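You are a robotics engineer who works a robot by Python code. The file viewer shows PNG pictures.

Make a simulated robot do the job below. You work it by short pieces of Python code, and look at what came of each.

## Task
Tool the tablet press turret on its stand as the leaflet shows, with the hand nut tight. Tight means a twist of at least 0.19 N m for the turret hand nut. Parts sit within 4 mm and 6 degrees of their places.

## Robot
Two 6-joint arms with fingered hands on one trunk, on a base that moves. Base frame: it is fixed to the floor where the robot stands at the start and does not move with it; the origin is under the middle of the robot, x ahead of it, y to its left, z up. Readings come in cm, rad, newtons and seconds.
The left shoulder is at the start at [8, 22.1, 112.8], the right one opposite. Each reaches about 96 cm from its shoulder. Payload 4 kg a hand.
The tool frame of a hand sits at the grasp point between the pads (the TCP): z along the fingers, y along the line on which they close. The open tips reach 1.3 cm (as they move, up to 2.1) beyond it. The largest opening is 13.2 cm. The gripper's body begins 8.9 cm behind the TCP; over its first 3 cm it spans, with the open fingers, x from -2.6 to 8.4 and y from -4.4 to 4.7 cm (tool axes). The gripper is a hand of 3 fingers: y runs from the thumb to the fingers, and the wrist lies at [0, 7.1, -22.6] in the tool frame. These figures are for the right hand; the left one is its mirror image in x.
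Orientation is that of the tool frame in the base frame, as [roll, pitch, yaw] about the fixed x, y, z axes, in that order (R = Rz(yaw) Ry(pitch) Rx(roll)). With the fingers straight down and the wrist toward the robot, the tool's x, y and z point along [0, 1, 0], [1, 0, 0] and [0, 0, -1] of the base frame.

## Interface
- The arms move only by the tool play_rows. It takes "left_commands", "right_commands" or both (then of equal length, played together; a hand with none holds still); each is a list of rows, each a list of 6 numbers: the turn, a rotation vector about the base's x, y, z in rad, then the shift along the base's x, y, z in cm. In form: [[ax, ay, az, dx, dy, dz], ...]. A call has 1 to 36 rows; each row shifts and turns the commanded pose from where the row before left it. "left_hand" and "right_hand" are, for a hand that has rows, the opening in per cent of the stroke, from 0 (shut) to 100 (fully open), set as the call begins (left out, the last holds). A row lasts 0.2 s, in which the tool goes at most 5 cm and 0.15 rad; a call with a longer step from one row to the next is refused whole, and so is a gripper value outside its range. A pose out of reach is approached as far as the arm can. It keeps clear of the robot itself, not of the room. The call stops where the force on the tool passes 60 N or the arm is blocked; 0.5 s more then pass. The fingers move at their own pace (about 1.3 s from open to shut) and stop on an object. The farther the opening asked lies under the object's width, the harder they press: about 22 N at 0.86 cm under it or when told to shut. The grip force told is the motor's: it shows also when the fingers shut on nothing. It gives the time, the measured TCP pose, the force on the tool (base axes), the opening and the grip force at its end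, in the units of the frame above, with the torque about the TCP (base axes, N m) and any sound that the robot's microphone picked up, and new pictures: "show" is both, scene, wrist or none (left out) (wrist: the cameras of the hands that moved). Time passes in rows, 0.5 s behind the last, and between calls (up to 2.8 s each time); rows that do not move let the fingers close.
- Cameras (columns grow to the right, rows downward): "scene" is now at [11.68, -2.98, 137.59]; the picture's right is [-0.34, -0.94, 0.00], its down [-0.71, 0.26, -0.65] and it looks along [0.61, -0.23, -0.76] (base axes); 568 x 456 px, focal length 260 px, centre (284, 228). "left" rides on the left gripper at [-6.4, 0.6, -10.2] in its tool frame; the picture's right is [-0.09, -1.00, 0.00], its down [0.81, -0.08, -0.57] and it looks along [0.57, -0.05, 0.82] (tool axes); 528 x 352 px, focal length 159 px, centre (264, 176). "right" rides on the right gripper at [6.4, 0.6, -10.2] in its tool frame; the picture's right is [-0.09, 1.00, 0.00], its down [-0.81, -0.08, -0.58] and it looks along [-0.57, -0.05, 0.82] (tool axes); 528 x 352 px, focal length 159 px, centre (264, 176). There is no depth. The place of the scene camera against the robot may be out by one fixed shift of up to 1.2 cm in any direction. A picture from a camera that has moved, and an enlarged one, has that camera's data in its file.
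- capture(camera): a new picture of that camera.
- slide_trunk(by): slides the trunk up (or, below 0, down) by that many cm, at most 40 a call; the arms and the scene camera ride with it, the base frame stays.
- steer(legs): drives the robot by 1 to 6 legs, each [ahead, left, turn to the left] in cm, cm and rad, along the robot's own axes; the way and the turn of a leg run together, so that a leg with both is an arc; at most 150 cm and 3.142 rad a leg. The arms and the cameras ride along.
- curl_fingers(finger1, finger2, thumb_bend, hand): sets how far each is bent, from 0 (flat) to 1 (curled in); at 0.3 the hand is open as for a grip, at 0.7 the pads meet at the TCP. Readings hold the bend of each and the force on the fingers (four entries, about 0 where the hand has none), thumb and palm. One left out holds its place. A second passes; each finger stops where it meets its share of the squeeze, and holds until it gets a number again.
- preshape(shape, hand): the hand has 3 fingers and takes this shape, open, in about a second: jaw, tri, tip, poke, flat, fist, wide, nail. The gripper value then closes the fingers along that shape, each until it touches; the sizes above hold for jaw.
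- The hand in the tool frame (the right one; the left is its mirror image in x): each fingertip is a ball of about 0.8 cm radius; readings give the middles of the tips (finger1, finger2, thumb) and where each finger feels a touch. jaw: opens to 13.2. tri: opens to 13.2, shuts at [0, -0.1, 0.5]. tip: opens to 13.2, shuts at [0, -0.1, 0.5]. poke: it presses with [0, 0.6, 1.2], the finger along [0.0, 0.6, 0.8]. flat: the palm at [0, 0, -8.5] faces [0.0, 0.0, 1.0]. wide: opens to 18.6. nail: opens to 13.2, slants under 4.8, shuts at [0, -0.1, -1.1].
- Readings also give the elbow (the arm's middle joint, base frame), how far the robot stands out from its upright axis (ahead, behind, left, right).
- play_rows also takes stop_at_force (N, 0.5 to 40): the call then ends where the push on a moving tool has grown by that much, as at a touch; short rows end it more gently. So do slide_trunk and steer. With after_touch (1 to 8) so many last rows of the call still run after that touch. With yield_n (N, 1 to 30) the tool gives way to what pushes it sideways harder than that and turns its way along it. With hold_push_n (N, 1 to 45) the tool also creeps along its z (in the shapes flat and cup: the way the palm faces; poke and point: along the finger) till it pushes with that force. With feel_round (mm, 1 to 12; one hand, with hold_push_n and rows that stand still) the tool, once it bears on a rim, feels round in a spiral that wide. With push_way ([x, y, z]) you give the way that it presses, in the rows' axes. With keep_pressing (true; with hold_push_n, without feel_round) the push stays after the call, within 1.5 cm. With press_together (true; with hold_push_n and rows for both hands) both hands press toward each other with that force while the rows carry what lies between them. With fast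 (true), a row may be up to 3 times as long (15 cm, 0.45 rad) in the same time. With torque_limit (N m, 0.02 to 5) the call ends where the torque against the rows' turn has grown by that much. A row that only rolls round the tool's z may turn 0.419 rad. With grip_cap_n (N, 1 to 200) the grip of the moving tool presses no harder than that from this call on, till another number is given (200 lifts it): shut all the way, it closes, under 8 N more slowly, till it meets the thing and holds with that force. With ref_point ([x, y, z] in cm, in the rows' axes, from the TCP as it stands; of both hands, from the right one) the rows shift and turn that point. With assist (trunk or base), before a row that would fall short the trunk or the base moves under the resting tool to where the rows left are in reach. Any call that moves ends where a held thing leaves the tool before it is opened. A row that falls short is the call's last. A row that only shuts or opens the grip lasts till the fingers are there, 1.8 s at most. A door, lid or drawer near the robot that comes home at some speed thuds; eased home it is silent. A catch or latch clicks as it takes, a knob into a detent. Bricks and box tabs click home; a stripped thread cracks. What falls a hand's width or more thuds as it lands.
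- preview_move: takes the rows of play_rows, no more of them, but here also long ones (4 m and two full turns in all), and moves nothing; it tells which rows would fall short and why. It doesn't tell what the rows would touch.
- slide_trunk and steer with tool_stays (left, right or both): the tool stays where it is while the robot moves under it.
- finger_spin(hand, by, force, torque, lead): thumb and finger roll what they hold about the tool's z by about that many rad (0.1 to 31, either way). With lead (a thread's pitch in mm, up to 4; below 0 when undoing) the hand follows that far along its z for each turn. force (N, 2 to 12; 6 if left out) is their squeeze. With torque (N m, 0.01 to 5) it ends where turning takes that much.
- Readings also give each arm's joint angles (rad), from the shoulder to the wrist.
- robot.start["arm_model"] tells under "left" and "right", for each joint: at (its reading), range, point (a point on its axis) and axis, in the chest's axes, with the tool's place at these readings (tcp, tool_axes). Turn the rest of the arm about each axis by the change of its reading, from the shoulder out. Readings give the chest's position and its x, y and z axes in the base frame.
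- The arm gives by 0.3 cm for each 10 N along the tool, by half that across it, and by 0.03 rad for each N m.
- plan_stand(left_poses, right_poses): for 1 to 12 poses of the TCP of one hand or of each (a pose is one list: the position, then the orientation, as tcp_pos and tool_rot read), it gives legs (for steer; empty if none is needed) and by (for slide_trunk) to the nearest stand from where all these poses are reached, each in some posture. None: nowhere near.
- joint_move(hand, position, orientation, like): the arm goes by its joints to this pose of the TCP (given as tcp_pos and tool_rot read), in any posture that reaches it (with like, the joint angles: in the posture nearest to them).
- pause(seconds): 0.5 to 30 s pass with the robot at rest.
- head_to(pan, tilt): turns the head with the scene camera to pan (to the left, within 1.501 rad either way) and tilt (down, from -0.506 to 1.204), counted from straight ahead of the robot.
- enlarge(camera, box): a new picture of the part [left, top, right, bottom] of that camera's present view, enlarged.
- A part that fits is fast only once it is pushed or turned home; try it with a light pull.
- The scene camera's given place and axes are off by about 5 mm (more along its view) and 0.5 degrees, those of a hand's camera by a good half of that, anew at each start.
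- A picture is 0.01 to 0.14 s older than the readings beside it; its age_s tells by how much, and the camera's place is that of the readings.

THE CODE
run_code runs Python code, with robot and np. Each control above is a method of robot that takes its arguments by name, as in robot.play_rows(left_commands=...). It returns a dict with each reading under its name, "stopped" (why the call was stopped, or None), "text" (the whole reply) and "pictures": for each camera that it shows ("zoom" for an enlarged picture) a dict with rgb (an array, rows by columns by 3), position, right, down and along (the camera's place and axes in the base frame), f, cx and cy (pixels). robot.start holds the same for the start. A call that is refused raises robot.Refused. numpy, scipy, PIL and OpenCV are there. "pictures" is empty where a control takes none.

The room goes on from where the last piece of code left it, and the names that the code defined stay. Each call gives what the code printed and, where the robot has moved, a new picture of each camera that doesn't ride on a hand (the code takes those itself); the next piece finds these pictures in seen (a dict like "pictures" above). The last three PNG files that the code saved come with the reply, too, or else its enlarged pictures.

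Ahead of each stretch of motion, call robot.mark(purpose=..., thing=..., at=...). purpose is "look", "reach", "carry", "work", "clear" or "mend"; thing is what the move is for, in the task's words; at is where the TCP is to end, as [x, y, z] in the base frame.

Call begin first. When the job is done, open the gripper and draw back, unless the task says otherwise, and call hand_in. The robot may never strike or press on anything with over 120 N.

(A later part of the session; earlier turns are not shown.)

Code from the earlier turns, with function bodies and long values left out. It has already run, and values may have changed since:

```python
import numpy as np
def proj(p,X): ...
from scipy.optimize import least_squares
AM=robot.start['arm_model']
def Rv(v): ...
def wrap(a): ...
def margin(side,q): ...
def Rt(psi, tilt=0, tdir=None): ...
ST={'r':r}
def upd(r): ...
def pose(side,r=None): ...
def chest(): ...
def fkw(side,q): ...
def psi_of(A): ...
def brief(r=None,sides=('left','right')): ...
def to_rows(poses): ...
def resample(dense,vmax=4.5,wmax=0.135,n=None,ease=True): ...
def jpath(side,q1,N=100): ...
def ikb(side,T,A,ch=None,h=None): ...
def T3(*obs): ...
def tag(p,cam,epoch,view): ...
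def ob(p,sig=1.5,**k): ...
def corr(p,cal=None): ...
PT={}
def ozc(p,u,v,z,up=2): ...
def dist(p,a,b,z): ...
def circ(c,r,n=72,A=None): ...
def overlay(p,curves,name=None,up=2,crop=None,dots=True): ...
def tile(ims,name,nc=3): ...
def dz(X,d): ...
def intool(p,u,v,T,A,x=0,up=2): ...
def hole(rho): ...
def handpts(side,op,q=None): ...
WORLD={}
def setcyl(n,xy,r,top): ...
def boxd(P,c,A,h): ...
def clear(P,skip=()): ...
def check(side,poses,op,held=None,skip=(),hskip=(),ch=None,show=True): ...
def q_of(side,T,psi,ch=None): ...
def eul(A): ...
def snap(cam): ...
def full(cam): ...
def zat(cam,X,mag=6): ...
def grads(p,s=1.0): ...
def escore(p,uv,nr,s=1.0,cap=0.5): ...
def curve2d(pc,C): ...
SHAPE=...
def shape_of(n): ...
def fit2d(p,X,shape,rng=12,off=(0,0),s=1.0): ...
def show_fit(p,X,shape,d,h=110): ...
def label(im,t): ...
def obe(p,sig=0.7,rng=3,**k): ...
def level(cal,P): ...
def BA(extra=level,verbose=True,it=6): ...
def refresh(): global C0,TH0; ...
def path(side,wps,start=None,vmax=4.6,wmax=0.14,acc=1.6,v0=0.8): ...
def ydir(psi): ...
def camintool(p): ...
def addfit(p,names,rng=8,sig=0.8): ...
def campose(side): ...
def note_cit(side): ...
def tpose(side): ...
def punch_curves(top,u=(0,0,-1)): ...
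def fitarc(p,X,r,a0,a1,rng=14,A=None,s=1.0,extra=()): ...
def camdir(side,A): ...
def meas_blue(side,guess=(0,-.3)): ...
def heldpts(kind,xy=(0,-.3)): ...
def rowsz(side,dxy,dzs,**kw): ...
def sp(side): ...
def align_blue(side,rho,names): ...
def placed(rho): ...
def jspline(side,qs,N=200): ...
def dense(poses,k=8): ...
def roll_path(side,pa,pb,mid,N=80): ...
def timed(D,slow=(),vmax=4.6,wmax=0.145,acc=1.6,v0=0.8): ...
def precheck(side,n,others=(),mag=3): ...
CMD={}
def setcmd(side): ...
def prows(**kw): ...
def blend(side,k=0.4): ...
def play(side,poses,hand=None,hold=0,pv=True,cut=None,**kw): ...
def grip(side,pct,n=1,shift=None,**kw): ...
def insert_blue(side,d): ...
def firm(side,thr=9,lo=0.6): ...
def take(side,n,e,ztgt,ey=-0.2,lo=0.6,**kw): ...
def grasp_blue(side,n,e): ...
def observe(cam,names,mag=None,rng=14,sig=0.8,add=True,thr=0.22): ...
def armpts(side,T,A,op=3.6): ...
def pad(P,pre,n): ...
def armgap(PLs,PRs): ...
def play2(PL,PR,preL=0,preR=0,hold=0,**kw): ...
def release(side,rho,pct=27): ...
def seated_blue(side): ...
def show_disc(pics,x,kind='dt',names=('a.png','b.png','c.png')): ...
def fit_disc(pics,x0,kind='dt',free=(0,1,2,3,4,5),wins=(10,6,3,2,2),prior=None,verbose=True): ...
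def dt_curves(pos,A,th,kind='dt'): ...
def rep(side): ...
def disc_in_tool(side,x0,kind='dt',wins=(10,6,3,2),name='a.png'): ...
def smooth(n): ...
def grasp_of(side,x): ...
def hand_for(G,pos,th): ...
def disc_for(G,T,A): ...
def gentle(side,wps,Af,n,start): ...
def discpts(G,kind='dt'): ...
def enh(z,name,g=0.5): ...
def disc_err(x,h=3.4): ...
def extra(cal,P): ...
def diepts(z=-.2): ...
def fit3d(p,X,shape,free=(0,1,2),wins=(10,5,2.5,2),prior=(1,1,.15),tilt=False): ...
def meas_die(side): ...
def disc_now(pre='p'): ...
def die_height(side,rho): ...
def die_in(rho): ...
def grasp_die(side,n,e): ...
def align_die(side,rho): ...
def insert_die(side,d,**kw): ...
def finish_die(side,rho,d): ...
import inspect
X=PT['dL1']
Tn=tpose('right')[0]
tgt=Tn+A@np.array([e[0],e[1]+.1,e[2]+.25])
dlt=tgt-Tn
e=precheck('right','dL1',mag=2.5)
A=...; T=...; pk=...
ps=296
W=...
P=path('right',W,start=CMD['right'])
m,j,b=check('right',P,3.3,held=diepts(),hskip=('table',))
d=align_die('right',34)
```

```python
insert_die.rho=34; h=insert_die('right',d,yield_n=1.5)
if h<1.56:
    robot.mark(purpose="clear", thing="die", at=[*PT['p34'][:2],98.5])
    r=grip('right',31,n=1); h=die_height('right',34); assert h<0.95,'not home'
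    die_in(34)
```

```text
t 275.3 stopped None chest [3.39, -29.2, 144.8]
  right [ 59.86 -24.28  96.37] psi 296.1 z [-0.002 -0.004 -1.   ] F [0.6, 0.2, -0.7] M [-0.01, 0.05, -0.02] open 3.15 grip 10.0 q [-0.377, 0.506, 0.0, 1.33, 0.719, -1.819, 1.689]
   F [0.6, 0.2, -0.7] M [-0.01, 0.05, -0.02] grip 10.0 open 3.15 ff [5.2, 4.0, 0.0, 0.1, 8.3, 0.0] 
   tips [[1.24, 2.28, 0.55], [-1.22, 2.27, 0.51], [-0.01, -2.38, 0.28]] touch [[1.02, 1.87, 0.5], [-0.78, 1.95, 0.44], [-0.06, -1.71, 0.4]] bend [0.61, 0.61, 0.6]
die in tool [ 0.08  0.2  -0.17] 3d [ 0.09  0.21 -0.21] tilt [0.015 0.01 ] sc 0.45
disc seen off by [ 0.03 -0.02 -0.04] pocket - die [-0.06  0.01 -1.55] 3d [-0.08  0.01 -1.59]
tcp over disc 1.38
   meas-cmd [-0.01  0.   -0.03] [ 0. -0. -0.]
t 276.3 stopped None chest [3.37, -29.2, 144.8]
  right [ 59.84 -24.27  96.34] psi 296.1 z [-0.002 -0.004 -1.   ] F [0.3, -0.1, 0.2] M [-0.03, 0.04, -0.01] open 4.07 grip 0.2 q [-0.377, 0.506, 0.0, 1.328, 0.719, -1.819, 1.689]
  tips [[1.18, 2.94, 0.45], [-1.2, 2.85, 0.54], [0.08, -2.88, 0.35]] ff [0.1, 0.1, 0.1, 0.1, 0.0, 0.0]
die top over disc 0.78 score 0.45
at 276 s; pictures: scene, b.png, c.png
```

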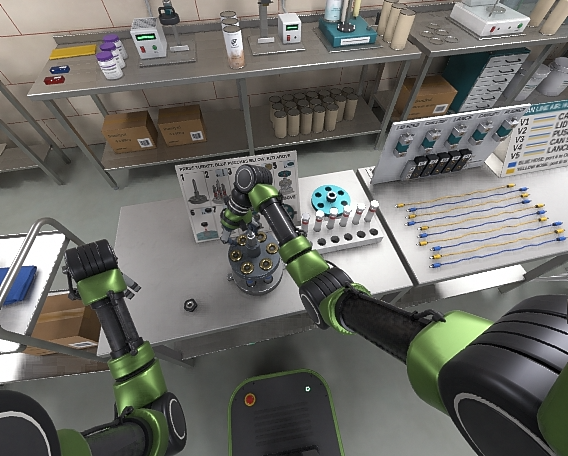

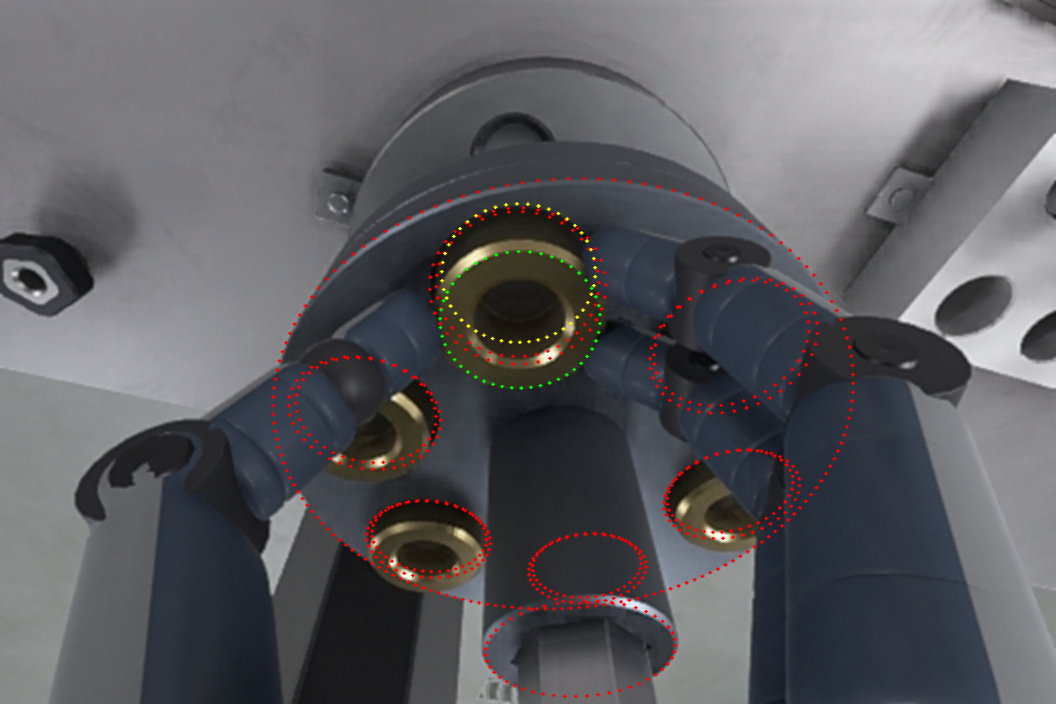

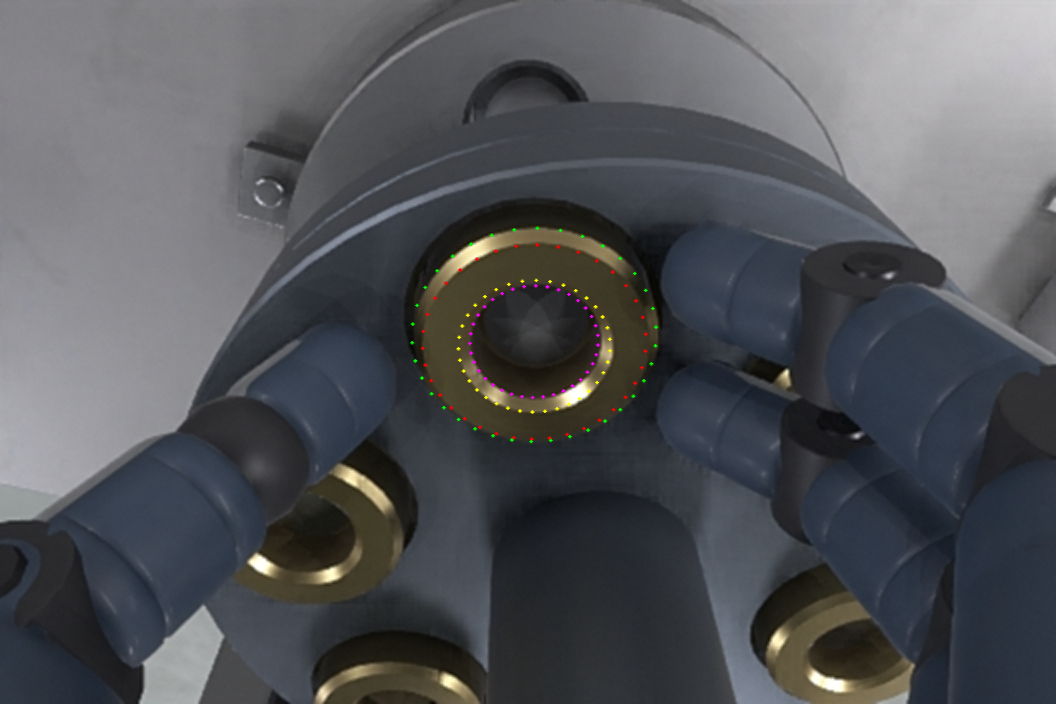

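```python
print({k:v.round(2) for k,v in PT.items()})
print(WORLD)
Z=zat('scene',np.array([83.1,-61.45,83]),6); overlay(Z,[],'a.png')
```

```text
{'b1': array([ 61.34, -47.22,  94.13]), 'b2': array([ 61.7 , -52.4 ,  94.14]), 'b3': array([ 62.08, -57.59,  94.13]), 'b4': array([ 62.45, -62.79,  94.13]), 'b5': array([ 62.79, -67.99,  94.13]), 'b6': array([ 63.14, -73.18,  94.13]), 'collar': array([ 55.02, -27.63,  91.54]), 'dL1': array([53.72, -9.66, 82.65]), 'dL2': array([63.47, -3.77, 82.64]), 'dL3': array([70.48,  3.07, 82.64]), 'dR1': array([ 53.76, -45.68,  82.64]), 'dR2': array([ 47.47, -57.11,  82.64]), 'dR3': array([ 46.95, -65.48,  82.65]), 'h153': array([ 49.81, -25.05,  83.82]), 'h213': array([ 50.21, -30.84,  83.83]), 'h273': array([ 55.41, -33.39,  83.82]), 'h33': array([ 59.84, -24.37,  83.83]), 'h333': array([ 60.23, -30.16,  83.82]), 'h93': array([ 54.63, -21.82,  83.83]), 'hub': array([50.67, 10.17, 89.28]), 'k1': array([ 58.55, -44.49,  84.23]), 'k2': array([ 60.61, -76.33,  84.23]), 'k3': array([ 58.18, -44.42,  80.78]), 'nut': array([45.59, -4.32, 82.57]), 'pA': array([45.46, 12.7 , 83.62]), 'pB': array([50.26, 15.95, 83.62]), 'pC': array([55.47, 13.41, 83.62]), 'pD': array([55.88,  7.64, 83.62]), 'pE': array([51.08,  4.38, 83.62]), 'pF': array([45.86,  6.91, 83.61]), 'post': array([ 55.01, -27.61, 106.77]), 'r1': array([ 67.38, -46.83,  94.17]), 'r2': array([ 67.72, -52.01,  94.16]), 'r3': array([ 68.08, -57.19,  94.17]), 'r4': array([ 68.43, -62.38,  94.17]), 'r5': array([ 68.77, -67.57,  94.16]), 'r6': array([ 69.12, -72.73,  94.17]), 'sK': array([ 64.  , -42.81,  81.  ]), 'sL': array([ 54.46, -17.56,  81.01]), 'sR': array([ 55.83, -37.68,  81.  ]), 't1': array([ 86.09, -56.73,  82.46]), 't2': array([ 80.29, -56.53,  82.46]), 'bH1': array([ 59.92, -24.35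,  98.29]), 'hubX': array([49.78, 10.85, 89.28]), 'bS34': array([ 59.84, -24.35,  94.9 ]), 'bS94': array([ 54.61, -21.83,  94.93]), 'bS154': array([ 49.8 , -25.02,  94.92]), 'bS214': array([ 50.21, -30.85,  94.93]), 'bS274': array([ 55.4, -33.4,  94.9]), 'bS334': array([ 60.23, -30.14,  94.9 ]), 'p34': array([ 59.88, -24.36,  95.  ]), 'p94': array([ 54.67, -21.79,  95.  ]), 'p154': array([ 49.84, -25.03,  95.  ]), 'p214': array([ 50.23, -30.82,  95.  ]), 'p274': array([ 55.44, -33.38,  95.  ]), 'p334': array([ 60.26, -30.15,  95.  ])}
{'thread': (array([ 55.0192868 , -27.59778073]), 0.6, 106.85), 'hex': (array([ 55.0192868 , -27.59778073]), 1.4, 105.3), 'collar': (array([ 55.0192868 , -27.59778073]), 2.2, 91.7), 'stand': (array([ 55.0192868 , -27.59778073]), 9, 84), 'r1': (array([ 67.31983336, -46.80928374]), 1.6, 94.0), 'r2': (array([ 67.64497323, -51.9996111 ]), 1.6, 94.0), 'r3': (array([ 68.01389287, -57.18790874]), 1.6, 94.0), 'r4': (array([ 68.34936636, -62.37728064]), 1.6, 94.0), 'r5': (array([ 68.68241085, -67.57187684]), 1.6, 94.0), 'r6': (array([ 69.02931997, -72.74387497]), 1.6, 94.0), 'nut': (array([45.71759802, -4.05111096]), 2.2, 82.6), 'teal': (array([ 83.1 , -61.43]), 8.4, 82.5), 'tealhub': (array([ 83.1 , -61.43]), 2.15, 85.1), 'disc': (array([ 55.01978577, -27.59737384]), 8.35, 94.93), 'hub': (array([ 55.01978577, -27.59737384]), 2.12, 100.58000000000001), 'D154': (array([ 49.84455751, -25.02615632]), 1.9, np.float64(95.7474894880771)), 'D94': (array([ 54.66726116, -21.79472182]), 1.9, np.float64(95.74834469902872)), 'D214': (array([ 50.23082926, -30.81696919]), 1.9, np.float64(95.74788718526221)), 'D274': (array([ 55.43845918, -33.37944112]), 1.9, np.float64(95.75091187953647)), 'D334': (array([ 60.26196931, -30.14657837]), 1.9, np.float64(95.74767292811954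)), 'D34': (array([ 59.87694423, -24.35673723]), 1.9, np.float64(95.74977387844496))}
at 276 s; pictures: a.png
```

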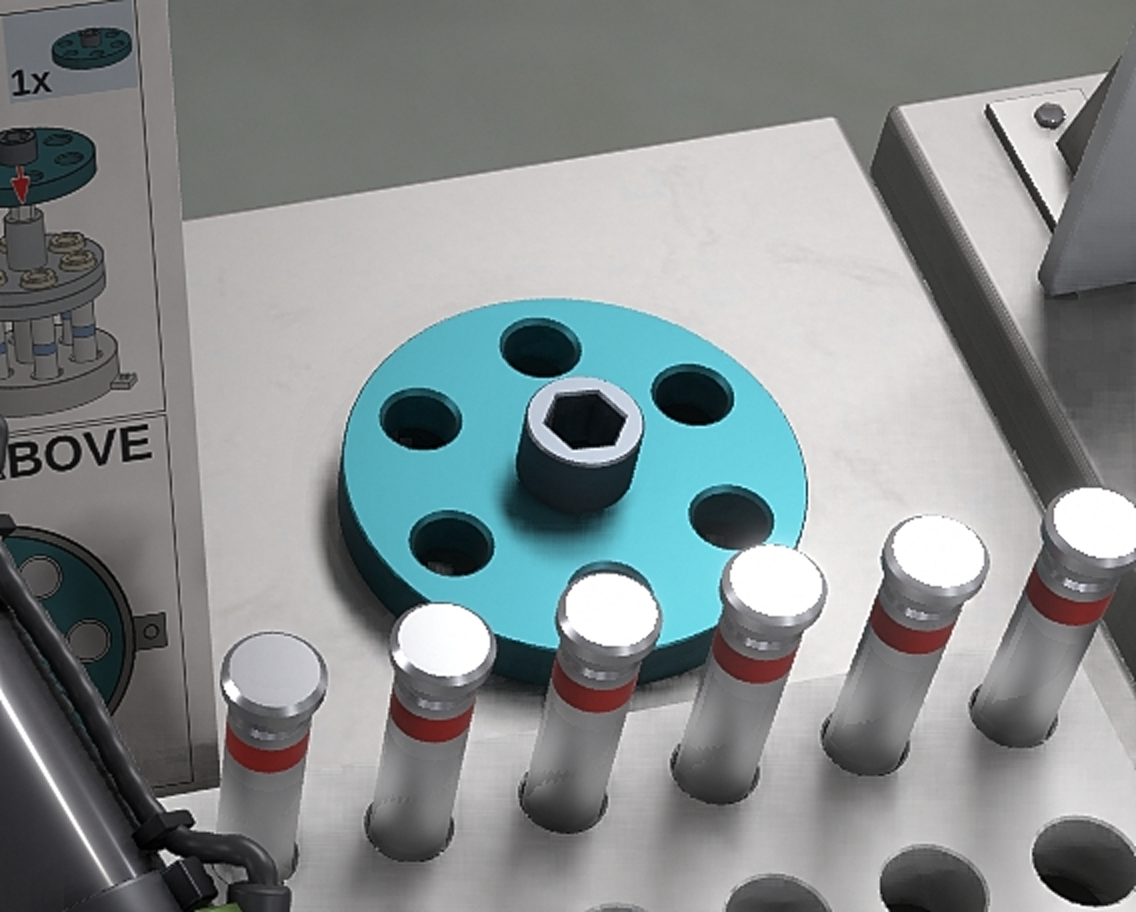

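```python
print(np.array(AM['right']['range']).round(2))
```

```text
[[-1.87  1.87]
 [-1.15  2.16]
 [ 0.    0.  ]
 [ 0.03  2.57]
 [-2.86  2.86]
 [-2.01  2.01]
 [-3.    3.  ]]
at 276 s; pictures: none, as the robot has not moved
```

```python
HT=2.65
c0=chest()[0]; print(c0)
def mg(side,T,ps,h):
    q=ikb(side,np.array(T,float),Rt(ps),[c0[0],c0[1],h]); return -1 if q is None else margin(side,q)
pss=list(range(170,340,10))
print('psi   ',' '.join('%5d'%p for p in pss))
for nm,T_ in (('pick',[83.1,-61.45,83.8]),('lift',[82,-61.45,102]),('hover',[55,-27.6,112]),('seat',[55,-27.6,104.2])):
    for h in (126,130,134,138,142,146,150,154):
        print(nm[:3],h,' '.join('%5.2f'%mg('right',T_,p,h) for p in pss))
```

```text
[  3.37 -29.2  144.8 ]
psi      170   180   190   200   210   220   230   240   250   260   270   280   290   300   310   320   330
pic 126 -0.10  0.04  0.26  0.47  0.66  0.54  0.32 -1.00 -1.00 -1.00 -1.00 -1.00 -1.00 -1.00 -1.00 -1.00 -1.00
pic 130 -0.09  0.06  0.30  0.53  0.48 -1.00 -1.00 -1.00 -1.00 -1.00 -1.00 -1.00 -1.00 -1.00 -1.00 -1.00 -1.00
pic 134 -0.08  0.09  0.36  0.27 -1.00 -1.00 -1.00 -1.00 -1.00 -1.00 -1.00 -1.00 -1.00 -1.00 -1.00 -1.00 -1.00
pic 138 -1.00 -1.00 -1.00 -1.00 -1.00 -1.00 -1.00 -1.00 -1.00 -1.00 -1.00 -1.00 -1.00 -1.00 -1.00 -1.00 -1.00
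pic 142 -1.00 -1.00 -1.00 -1.00 -1.00 -1.00 -1.00 -1.00 -1.00 -1.00 -1.00 -1.00 -1.00 -1.00 -1.00 -1.00 -1.00
pic 146 -1.00 -1.00 -1.00 -1.00 -1.00 -1.00 -1.00 -1.00 -1.00 -1.00 -1.00 -1.00 -1.00 -1.00 -1.00 -1.00 -1.00
pic 150 -1.00 -1.00 -1.00 -1.00 -1.00 -1.00 -1.00 -1.00 -1.00 -1.00 -1.00 -1.00 -1.00 -1.00 -1.00 -1.00 -1.00
pic 154 -1.00 -1.00 -1.00 -1.00 -1.00 -1.00 -1.00 -1.00 -1.00 -1.00 -1.00 -1.00 -1.00 -1.00 -1.00 -1.00 -1.00
lif 126 -0.11 -0.01  0.16  0.32  0.47  0.43  0.37  0.32  0.27  0.24 -1.00 -1.00 -1.00 -1.00 -1.00 -1.00 -1.00
lif 130 -0.11  0.00  0.17  0.34  0.51  0.48  0.43  0.37  0.32  0.31 -1.00 -1.00 -1.00 -1.00 -1.00 -1.00 -1.00
lif 134 -0.11  0.01  0.19  0.37  0.54  0.55  0.49  0.43  0.39 -1.00 -1.00 -1.00 -1.00 -1.00 -1.00 -1.00 -1.00
lif 138 -0.10  0.02  0.21  0.40  0.58  0.63  0.57  0.51  0.38 -1.00 -1.00 -1.00 -1.00 -1.00 -1.00 -1.00 -1.00
lif 142 -0.10  0.03  0.24  0.43  0.63  0.71  0.62  0.45 -1.00 -1.00 -1.00 -1.00 -1.00 -1.00 -1.00 -1.00 -1.00
lif 146 -0.10  0.04  0.26  0.48  0.68  0.61  0.46 -1.00 -1.00 -1.00 -1.00 -1.00 -1.00 -1.00 -1.00 -1.00 -1.00
lif 150 -0.09  0.06  0.30  0.54  0.55  0.38 -1.00 -1.00 -1.00 -1.00 -1.00 -1.00 -1.00 -1.00 -1.00 -1.00 -1.00
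lif 154 -0.09  0.09  0.37  0.38 -1.00 -1.00 -1.00 -1.00 -1.00 -1.00 -1.00 -1.00 -1.00 -1.00 -1.00 -1.00 -1.00
hov 126 -0.18 -0.17 -0.16 -0.16 -0.16 -0.16 -0.16 -0.17 -0.19 -0.21 -0.24 -0.28 -0.33 -0.39 -0.45 -0.52 -0.60
hov 130 -0.12 -0.10 -0.09 -0.08 -0.13 -0.08 -0.09 -0.11 -0.13 -0.16 -0.20 -0.24 -0.30 -0.36 -0.43 -0.51 -0.59
hov 134 -0.05 -0.02 -0.00 -0.06 -0.12 -0.03 -0.01 -0.03 -0.06 -0.09 -0.14 -0.20 -0.26 -0.33 -0.40 -0.48 -0.57
hov 138  0.03  0.07  0.06 -0.05 -0.12 -0.01  0.08  0.06  0.02 -0.02 -0.08 -0.14 -0.21 -0.28 -0.37 -0.45 -0.54
hov 142  0.12  0.16  0.09 -0.03 -0.12  0.01  0.13  0.15  0.10  0.05 -0.01 -0.08 -0.15 -0.24 -0.32 -0.41 -0.50
hov 146  0.21  0.25  0.12 -0.02 -0.12  0.02  0.16  0.24  0.19  0.13  0.06 -0.01 -0.09 -0.18 -0.27 -0.36 -0.45
hov 150  0.31  0.29  0.14 -0.01 -0.11  0.04  0.19  0.34  0.29  0.22  0.14  0.06 -0.03 -0.12 -0.21 -0.30 -0.39
hov 154  0.40  0.33  0.17  0.00 -0.11  0.06  0.22  0.38  0.38  0.31  0.22  0.14  0.05 -0.05 -0.14 -0.24 -0.33
sea 126 -0.05 -0.02 -0.01 -0.06 -0.12 -0.03 -0.01 -0.03 -0.06 -0.10 -0.14 -0.20 -0.26 -0.33 -0.40 -0.48 -0.57
sea 130  0.03  0.06  0.06 -0.05 -0.12 -0.01  0.08  0.05  0.02 -0.03 -0.08 -0.14 -0.21 -0.29 -0.37 -0.45 -0.54
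sea 134  0.12  0.16  0.09 -0.04 -0.12  0.01  0.13  0.14  0.10  0.05 -0.01 -0.08 -0.16 -0.24 -0.32 -0.41 -0.50
sea 138  0.21  0.25  0.11 -0.02 -0.12  0.02  0.16  0.24  0.19  0.13  0.06 -0.01 -0.10 -0.18 -0.27 -0.36 -0.46
sea 142  0.30  0.29  0.14 -0.01 -0.11  0.04  0.19  0.33  0.28  0.21  0.14  0.06 -0.03 -0.12 -0.21 -0.30 -0.40
sea 146  0.40  0.32  0.17  0.00 -0.11  0.06  0.22  0.38  0.38  0.30  0.22  0.13  0.04 -0.05 -0.15 -0.24 -0.33
sea 150  0.49  0.36  0.19  0.01 -0.11  0.07  0.25  0.42  0.47  0.39  0.31  0.21  0.12  0.02 -0.07 -0.17 -0.26
sea 154  0.58  0.40  0.22  0.03 -0.11  0.09  0.28  0.46  0.57  0.48  0.39  0.30  0.20  0.10  0.00 -0.09 -0.18
at 276 s; pictures: none, as the robot has not moved
```

```python
XN=PT['nut']
Zs=zat('scene',XN+[0,0,-.8],6); Zl=zat('left',XN+[0,0,-.8],6); Zr=zat('right',XN+[0,0,-.8],6)
overlay(Zs,[circ(XN,2.2,24)],'a.png',crop=(XN,260),up=3); overlay(Zl,[circ(XN,2.2,24)],'b.png'); overlay(Zr,[circ(XN,2.2,24)],'c.png')
print(SHAPE)
```

```text
{'b': [(0, 0.8), (-0.15, 0.95)], 'r': [(0, 1.32), (-0.28, 1.59)], 'h': [(0, 1.85), (-0.2, 1.65)], 'd': [(0, 1.72), (-0.17, 1.9), (0, 1.17), (-0.17, 1.0)], 'p': [(0, 2.1), (-0.15, 1.96)], 't': [(0, 1.52), (-0.2, 1.33)], 'post': [(0, 0.5), (-0.1, 0.6)], 'nut': [(0, 0.75), (-0.15, 0.6)], 'hub': [(0, 2.0), (-0.12, 2.12)], 's': [(0, 0.42), (-0.1, 0.5)], 'hubX': [(0, 2.0), (-0.12, 2.12)]}
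at 276 s; pictures: a.png, b.png, c.png
```

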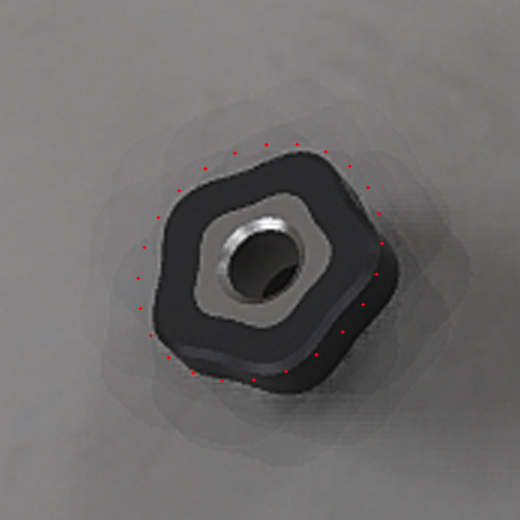

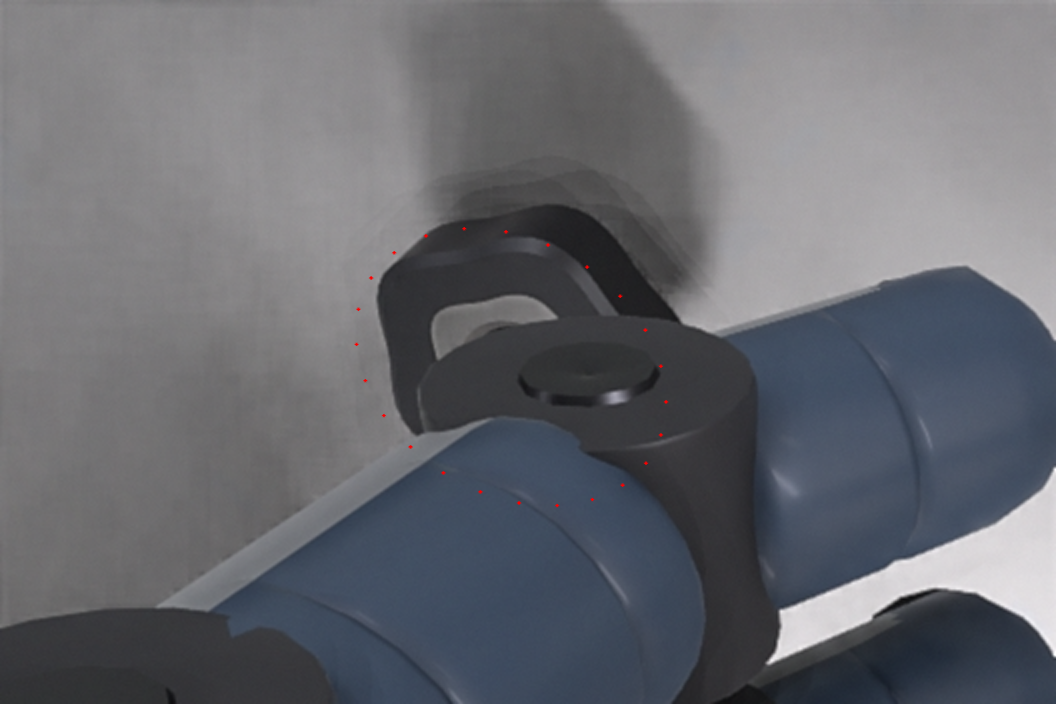

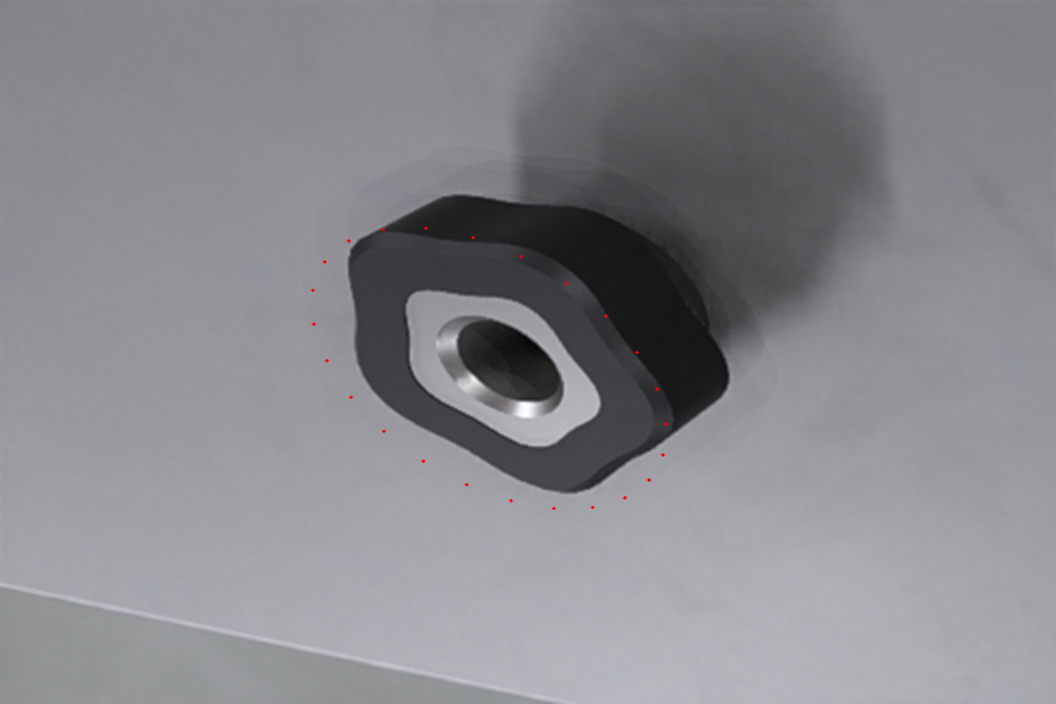

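```python
def fitm(pics,cur,x0,sg,wins=(10,6,3,2,2),thr=0.14,verbose=True,mask=None):
    x0=np.array(x0,float); x=x0.copy(); sg=np.array(sg,float); free=np.where(sg>0)[0]; pcs=[corr(p) for p in pics]
    for w in wins:
        data=[]
        for p,pc in zip(pics,pcs):
            cs=[curve2d(pc,C) for C in cur(x)]; uv=np.concatenate([c[0] for c in cs]); nr=np.concatenate([c[1] for c in cs])
            t=np.arange(-w,w+.01,.25); S=escore(p,uv[None]+t[:,None,None]*nr[None],nr[None],1.0,cap=.8)*np.exp(-.5*(t/w/1.2)**2)[:,None]
            k=S.argmax(0); s=S.max(0); ok=(s>thr)&(k>0)&(k<len(t)-1)
            if mask is not None: ok&=mask(pc,x)
            data.append((pc,uv+t[k][:,None]*nr,nr,ok,s))
        def f(v):
            y=x.copy(); y[free]=v; C=np.concatenate(cur(y))
            return np.concatenate([(((proj(pc,C)-tg)*nr).sum(1)*np.sqrt(s))[ok] for pc,tg,nr,ok,s in data]+[(y-x0)[free]/sg[free]])
        res=least_squares(f,x[free],loss='cauchy',f_scale=max(.4,w/8),x_scale=np.minimum(sg[free],8)); x[free]=res.x
    if verbose: print('fit',x.round(3),'n',len(res.fun),'median',np.median(np.abs(res.fun)).round(2))
    return x
NUT=dict(R=1.95,a=.16,k=.6,ch=.12,th=1.3)
def lobes(R,a,ph,h,n=100):
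    t=np.linspace(0,2*np.pi,n,endpoint=False); r=R+a*np.cos(5*(t-np.radians(ph))); return np.c_[r*np.cos(t),r*np.sin(t),np.full(n,h)]
def nut_curves(x):
    R,a,k=(x[6:9] if len(x)>6 else (NUT['R'],NUT['a'],NUT['k'])); A=Rv([x[3],x[4],0])
    return [C@A.T+x[:3] for C in (lobes(R,a,x[5],-NUT['ch']),lobes(R*k,a*k,x[5],0),circ([0,0,0],.76,40),circ([0,0,-.15],.61,40))]
best=[]
for ph in range(0,72,4):
    sc=0
    for p in (Zs,Zr):
        pc=corr(p); cs=[curve2d(pc,C) for C in nut_curves(np.r_[XN,0,0,ph])[:2]]; uv=np.concatenate([c[0] for c in cs]); nr=np.concatenate([c[1] for c in cs])
        sc+=escore(p,uv[None]+np.arange(-3,3.1,1)[:,None,None]*nr[None],nr[None],1.5).max(0).mean()
    best.append((sc,ph))
ph=max(best)[1]; print(ph)
xs=fitm([Zs],nut_curves,np.r_[XN,0,0,ph,1.95,.16,.6],[1,1,0,0,0,10,.2,.1,.1],wins=(5,3,2,2))
xr=fitm([Zr],nut_curves,np.r_[XN,0,0,ph,1.95,.16,.6],[1,1,0,0,0,10,.2,.1,.1])
overlay(Zs,[np.concatenate(nut_curves(xs))],'a.png',crop=(XN,260),up=3); overlay(Zr,[np.concatenate(nut_curves(xr)),lobes(xr[6],xr[7],xr[5],-1.4)+xr[:3],circ(np.r_[xr[:2],80.26],1.3,40)],'b.png')
```

```text
52
fit [45.583 -4.328 82.573  0.     0.    49.843  1.998  0.13   0.598] n 275 median 0.15
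fit [45.749 -4.423 82.573  0.     0.    49.704  1.988  0.134  0.598] n 285 median 0.2
at 276 s; pictures: a.png, b.png
```

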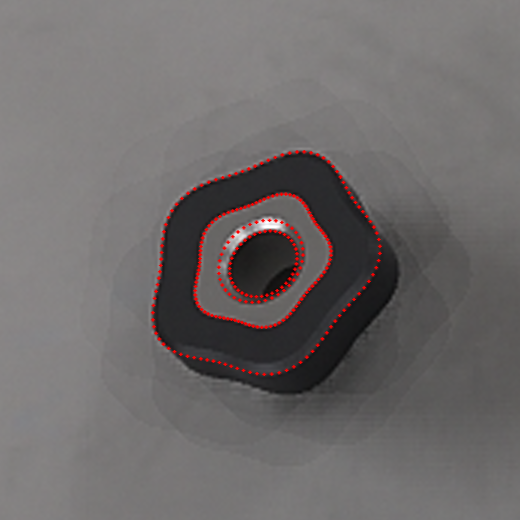

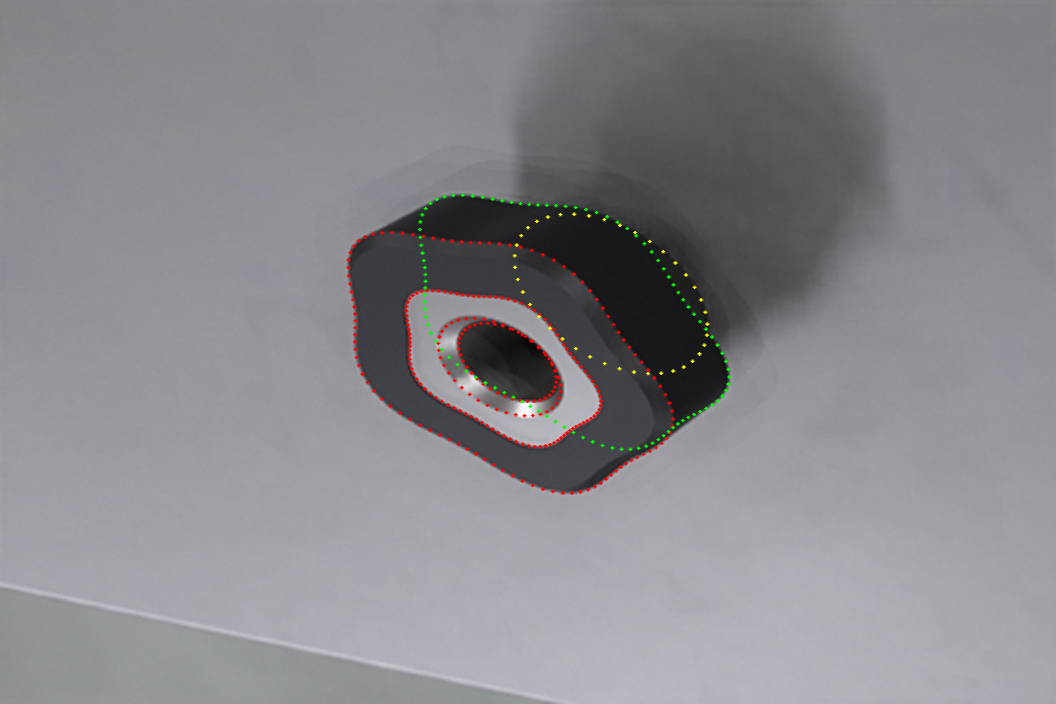

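```python
NUT.update(R=2.0,a=.132); NUTPH=49.8
pss=list(range(30,320,10))
print('psi   ',' '.join('%5d'%p for p in pss))
for nm,T_,hs in (('nut',[45.6,-4.3,82.3],(128,145)),('nuh',[45.6,-4.3,103],(145,151)),('post',[55,-27.6,109.5],(145,151,157))):
    for h in hs:
        print(nm[:3],h,' '.join('%5.2f'%mg('left',T_,p,h) for p in pss))
for h in (145,151,157): print('R  ',h,' '.join('%5.2f'%mg('right',[55,-27.6,109.5],p,h) for p in pss))
Zt=zat('scene',np.array([83.1,-61.45,83]),6)
xt=fit_disc([Zt],[83.1,-61.45,82.45,0,0,58.1],'teal',free=(0,1,5),wins=(5,3,2,2)); show_disc([Zt],xt,'teal')
```

```text
psi       30    40    50    60    70    80    90   100   110   120   130   140   150   160   170   180   190   200   210   220   230   240   250   260   270   280   290   300   310
nut 128 -0.67 -0.60 -0.52 -0.43 -0.34 -0.24 -0.14 -0.04  0.07  0.17  0.27  0.32  0.30  0.28  0.13 -0.05 -0.04  0.15  0.28  0.30  0.32  0.26  0.16  0.06 -0.04 -0.15 -0.25 -0.34 -0.44
nut 145 -0.22 -0.18 -0.12 -0.04  0.04  0.13  0.23  0.34  0.45  0.56  0.68  0.75  0.72  0.50  0.26 -0.01  0.01  0.28  0.52  0.73  0.76  0.67  0.55  0.44  0.33  0.22  0.12  0.03 -0.05
nuh 145 -0.76 -0.68 -0.59 -0.50 -0.41 -0.31 -0.21 -0.11 -0.02  0.08  0.17  0.25  0.23  0.21  0.11 -0.06 -0.05  0.12  0.21  0.23  0.25  0.16  0.07 -0.02 -0.12 -0.22 -0.32 -0.41 -0.51
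nuh 151 -0.62 -0.55 -0.47 -0.38 -0.29 -0.19 -0.09  0.01  0.12  0.22  0.33  0.37  0.35  0.33  0.15 -0.05 -0.03  0.16  0.33  0.35  0.37  0.32  0.22  0.11  0.01 -0.10 -0.20 -0.30 -0.39
pos 145 -0.48 -0.38 -0.29 -0.20 -0.11 -0.03  0.05  0.13  0.19  0.25  0.22  0.08 -0.07 -0.07  0.07  0.21  0.25  0.19  0.13  0.05 -0.03 -0.11 -0.20 -0.29 -0.38 -0.48 -0.57 -0.65 -0.73
pos 151 -0.38 -0.29 -0.20 -0.10 -0.01  0.08  0.17  0.26  0.33  0.40  0.27  0.11 -0.06 -0.06  0.11  0.27  0.40  0.33  0.26  0.17  0.09 -0.01 -0.10 -0.20 -0.29 -0.38 -0.47 -0.54 -0.61
pos 157 -0.27 -0.18 -0.09  0.01  0.11  0.20  0.30  0.39  0.48  0.49  0.32  0.14 -0.04 -0.05  0.14  0.32  0.49  0.48  0.39  0.30  0.20  0.11  0.01 -0.09 -0.18 -0.27 -0.35 -0.42 -0.47
R   145 -0.81 -0.79 -0.73 -0.66 -0.58 -0.49 -0.40 -0.31 -0.22 -0.13 -0.04  0.04  0.12  0.19  0.25  0.27  0.12 -0.02 -0.12  0.03  0.17  0.28  0.23  0.16  0.09  0.02 -0.07 -0.16 -0.25
R   151 -0.67 -0.65 -0.61 -0.55 -0.48 -0.39 -0.31 -0.21 -0.12 -0.03  0.07  0.16  0.24  0.32  0.39  0.32  0.16 -0.00 -0.11  0.05  0.22  0.37  0.37  0.30  0.21  0.13  0.04 -0.06 -0.15
R   157 -0.52 -0.50 -0.47 -0.42 -0.35 -0.28 -0.19 -0.10 -0.01  0.09  0.18  0.28  0.37  0.46  0.54  0.38  0.20  0.02 -0.11  0.08  0.26  0.44  0.51  0.43  0.34  0.25  0.15  0.05 -0.04
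fit [ 83.062 -61.662  82.45    0.      0.     58.098] n 631 median 0.2
at 276 s; pictures: a.png
```

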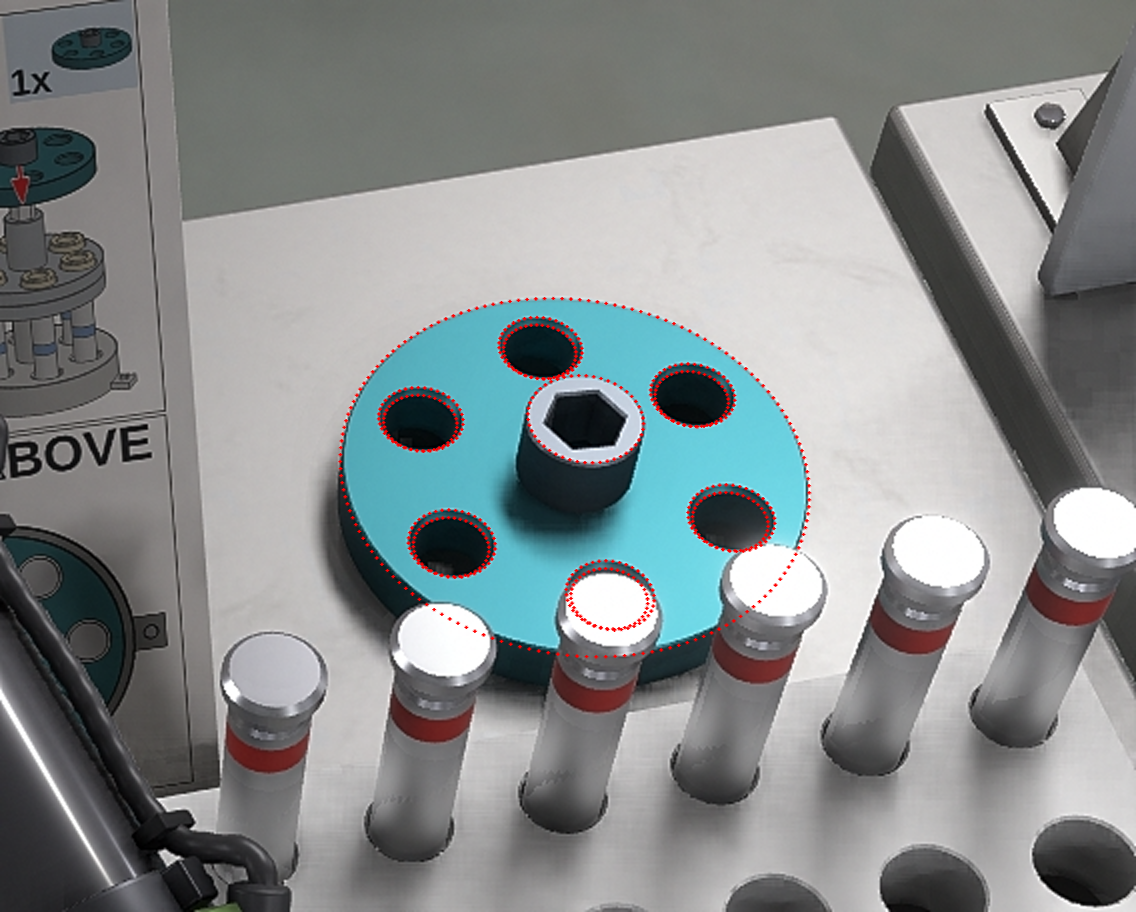

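```python
XT=xt[:3].copy(); setcyl('teal',XT,8.4,82.5); setcyl('tealhub',XT,2.15,85.1); setcyl('nut',XN,2.15,82.6)
setcmd('left') if False else None
T,A=CMD['right']
WR=[[T[0],T[1],98.6,296,1.5],[62.3,-28.5,100,268],[63.5,-38,101.5,240],[67.5,-51,103,218],[76,-59.5,104.3,209],[XT[0],XT[1],104.5,208]]
PR=path('right',WR,start=CMD['right']); check('right',PR[2:],4.1)
PL=path('left',[[XN[0]+.8,XN[1]+4,101.5,231],[XN[0],XN[1],103,229.8]],start=CMD['left']); check('left',PL,6.5)
print(len(PR),len(PL))
# the way down with the trunk
for side,X_,ps,op in (('right',XT,208,6.5),('left',XN,229.8,6.5)):
    for dzz in (0,-5,-10,-16.5):
        z0=104.5 if side=='right' else 103
        check(side,[(np.r_[X_[:2],z0+dzz],Rt(ps))],op,ch=[c0[0],c0[1],c0[2]+dzz])
check('right',[(np.r_[XT[:2],83.85],Rt(208))],6.5,ch=[c0[0],c0[1],c0[2]-16.5])
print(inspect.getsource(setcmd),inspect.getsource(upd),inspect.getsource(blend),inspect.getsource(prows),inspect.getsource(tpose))
```

```text
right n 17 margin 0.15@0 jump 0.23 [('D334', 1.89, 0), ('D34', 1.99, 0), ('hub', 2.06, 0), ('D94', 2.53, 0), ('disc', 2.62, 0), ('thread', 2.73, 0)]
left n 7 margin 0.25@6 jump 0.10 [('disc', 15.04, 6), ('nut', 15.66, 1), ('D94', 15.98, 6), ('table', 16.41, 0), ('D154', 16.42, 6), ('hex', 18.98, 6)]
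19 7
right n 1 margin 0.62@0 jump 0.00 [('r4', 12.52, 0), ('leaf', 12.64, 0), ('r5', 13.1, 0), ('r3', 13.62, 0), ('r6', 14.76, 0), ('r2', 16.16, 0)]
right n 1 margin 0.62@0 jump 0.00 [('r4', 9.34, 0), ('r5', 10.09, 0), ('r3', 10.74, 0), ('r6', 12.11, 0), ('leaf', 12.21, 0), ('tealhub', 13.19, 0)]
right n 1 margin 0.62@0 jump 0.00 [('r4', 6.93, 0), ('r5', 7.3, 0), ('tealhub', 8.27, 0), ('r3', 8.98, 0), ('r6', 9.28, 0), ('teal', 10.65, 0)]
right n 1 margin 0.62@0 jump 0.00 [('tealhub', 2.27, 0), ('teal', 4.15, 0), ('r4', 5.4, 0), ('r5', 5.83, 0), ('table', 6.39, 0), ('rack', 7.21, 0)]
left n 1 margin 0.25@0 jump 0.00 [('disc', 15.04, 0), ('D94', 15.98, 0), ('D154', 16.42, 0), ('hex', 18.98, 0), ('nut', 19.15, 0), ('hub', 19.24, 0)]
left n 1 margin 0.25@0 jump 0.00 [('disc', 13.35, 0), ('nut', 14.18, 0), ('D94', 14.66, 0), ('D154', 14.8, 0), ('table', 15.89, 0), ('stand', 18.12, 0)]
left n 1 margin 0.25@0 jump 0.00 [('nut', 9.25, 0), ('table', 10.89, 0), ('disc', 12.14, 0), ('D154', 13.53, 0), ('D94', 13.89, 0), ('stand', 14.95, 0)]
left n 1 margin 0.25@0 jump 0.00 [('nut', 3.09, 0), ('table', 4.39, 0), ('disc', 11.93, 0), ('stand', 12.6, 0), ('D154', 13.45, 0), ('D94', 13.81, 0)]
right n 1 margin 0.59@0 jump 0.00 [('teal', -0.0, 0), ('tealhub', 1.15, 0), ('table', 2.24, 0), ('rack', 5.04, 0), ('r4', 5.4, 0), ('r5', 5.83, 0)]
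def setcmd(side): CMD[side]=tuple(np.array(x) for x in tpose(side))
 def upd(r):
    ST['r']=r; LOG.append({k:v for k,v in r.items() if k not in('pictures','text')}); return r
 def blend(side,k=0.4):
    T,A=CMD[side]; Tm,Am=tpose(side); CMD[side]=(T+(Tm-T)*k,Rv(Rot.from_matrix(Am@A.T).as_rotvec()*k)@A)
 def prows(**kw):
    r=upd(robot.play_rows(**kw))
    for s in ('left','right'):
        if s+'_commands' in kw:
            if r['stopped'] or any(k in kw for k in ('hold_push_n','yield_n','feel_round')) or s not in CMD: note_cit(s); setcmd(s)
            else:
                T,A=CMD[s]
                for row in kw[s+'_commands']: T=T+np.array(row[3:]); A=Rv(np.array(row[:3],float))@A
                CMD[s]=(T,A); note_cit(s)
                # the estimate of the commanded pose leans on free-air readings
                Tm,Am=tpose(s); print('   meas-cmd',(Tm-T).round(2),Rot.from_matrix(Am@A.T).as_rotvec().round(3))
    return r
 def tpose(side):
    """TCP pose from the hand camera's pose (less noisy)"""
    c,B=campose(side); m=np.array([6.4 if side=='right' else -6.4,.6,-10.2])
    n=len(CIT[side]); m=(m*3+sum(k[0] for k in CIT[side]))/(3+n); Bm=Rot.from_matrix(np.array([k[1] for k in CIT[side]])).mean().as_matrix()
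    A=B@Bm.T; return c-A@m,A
at 276 s; pictures: none, as the robot has not moved
```

```python
robot.mark(purpose="reach", thing="teal guide plate (right) and hand nut (left)", at=[XT[0],XT[1],83.85])
r=upd(robot.preshape(shape='tip',hand='left')); print(r['left_opening'],r['left_fingertips'])
play2(PL,PR,preL=6,left_hand=48)
Zw=zat('right',XT,2.5); xw=fit_disc([Zw],xt,'teal',free=(0,1,2,5),prior=[1,1,.3,1,1,5]); show_disc([Zw],xw,'teal',['a.png'])
Zl=zat('left',XN,6); xl=fitm([Zl],nut_curves,np.r_[XN,0,0,NUTPH],[1,1,0,0,0,10]); overlay(Zl,[np.concatenate(nut_curves(xl))],'b.png')
print(tpose('right')[0],tpose('left')[0],ST['r']['left_fingertips'])
```

```text
13.18 [[-1.15, 7.3, 0.65], [1.26, 7.27, 0.59], [0.01, -7.43, 0.53]]
arm gap (np.float64(22.89714423622863), 2) rows 18
   meas-cmd [ 0.12 -0.05 -0.  ] [ 0.005 -0.002  0.001]
   meas-cmd [-0.05  0.17 -0.22] [-0.003 -0.002  0.002]
t 282.1 stopped None chest [3.48, -29.37, 144.75]
  left [ 45.87  -4.39 103.08] psi 229.6 z [ 0.002  0.001 -1.   ] F [-0.1, -0.3, -0.2] M [0.0, -0.03, 0.01] open 6.27 grip 0.1 q [-0.091, -0.073, 0.0, 2.325, -0.565, -1.759, -2.44]
  right [ 82.97 -61.39 104.23] psi 208.1 z [ 0.003 -0.002 -1.   ] F [-0.6, -1.1, 0.3] M [-0.02, -0.02, 0.0] open 3.98 grip 0.1 q [0.208, 0.918, 0.0, 0.826, 0.454, -1.201, 2.4]
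fit [ 83.149 -61.659  82.158   0.      0.     58.08 ] n 651 median 0.17
fit [45.629 -4.322 82.573  0.     0.    49.785] n 255 median 0.2
[ 83.01201365 -61.48997399 104.27573453] [ 45.71395713  -4.3637865  102.99793756] [[-1.25, 3.95, 0.5], [1.2, 4.07, 0.52], [-0.02, -4.09, 0.41]]
at 282 s; pictures: scene, a.png, b.png
```

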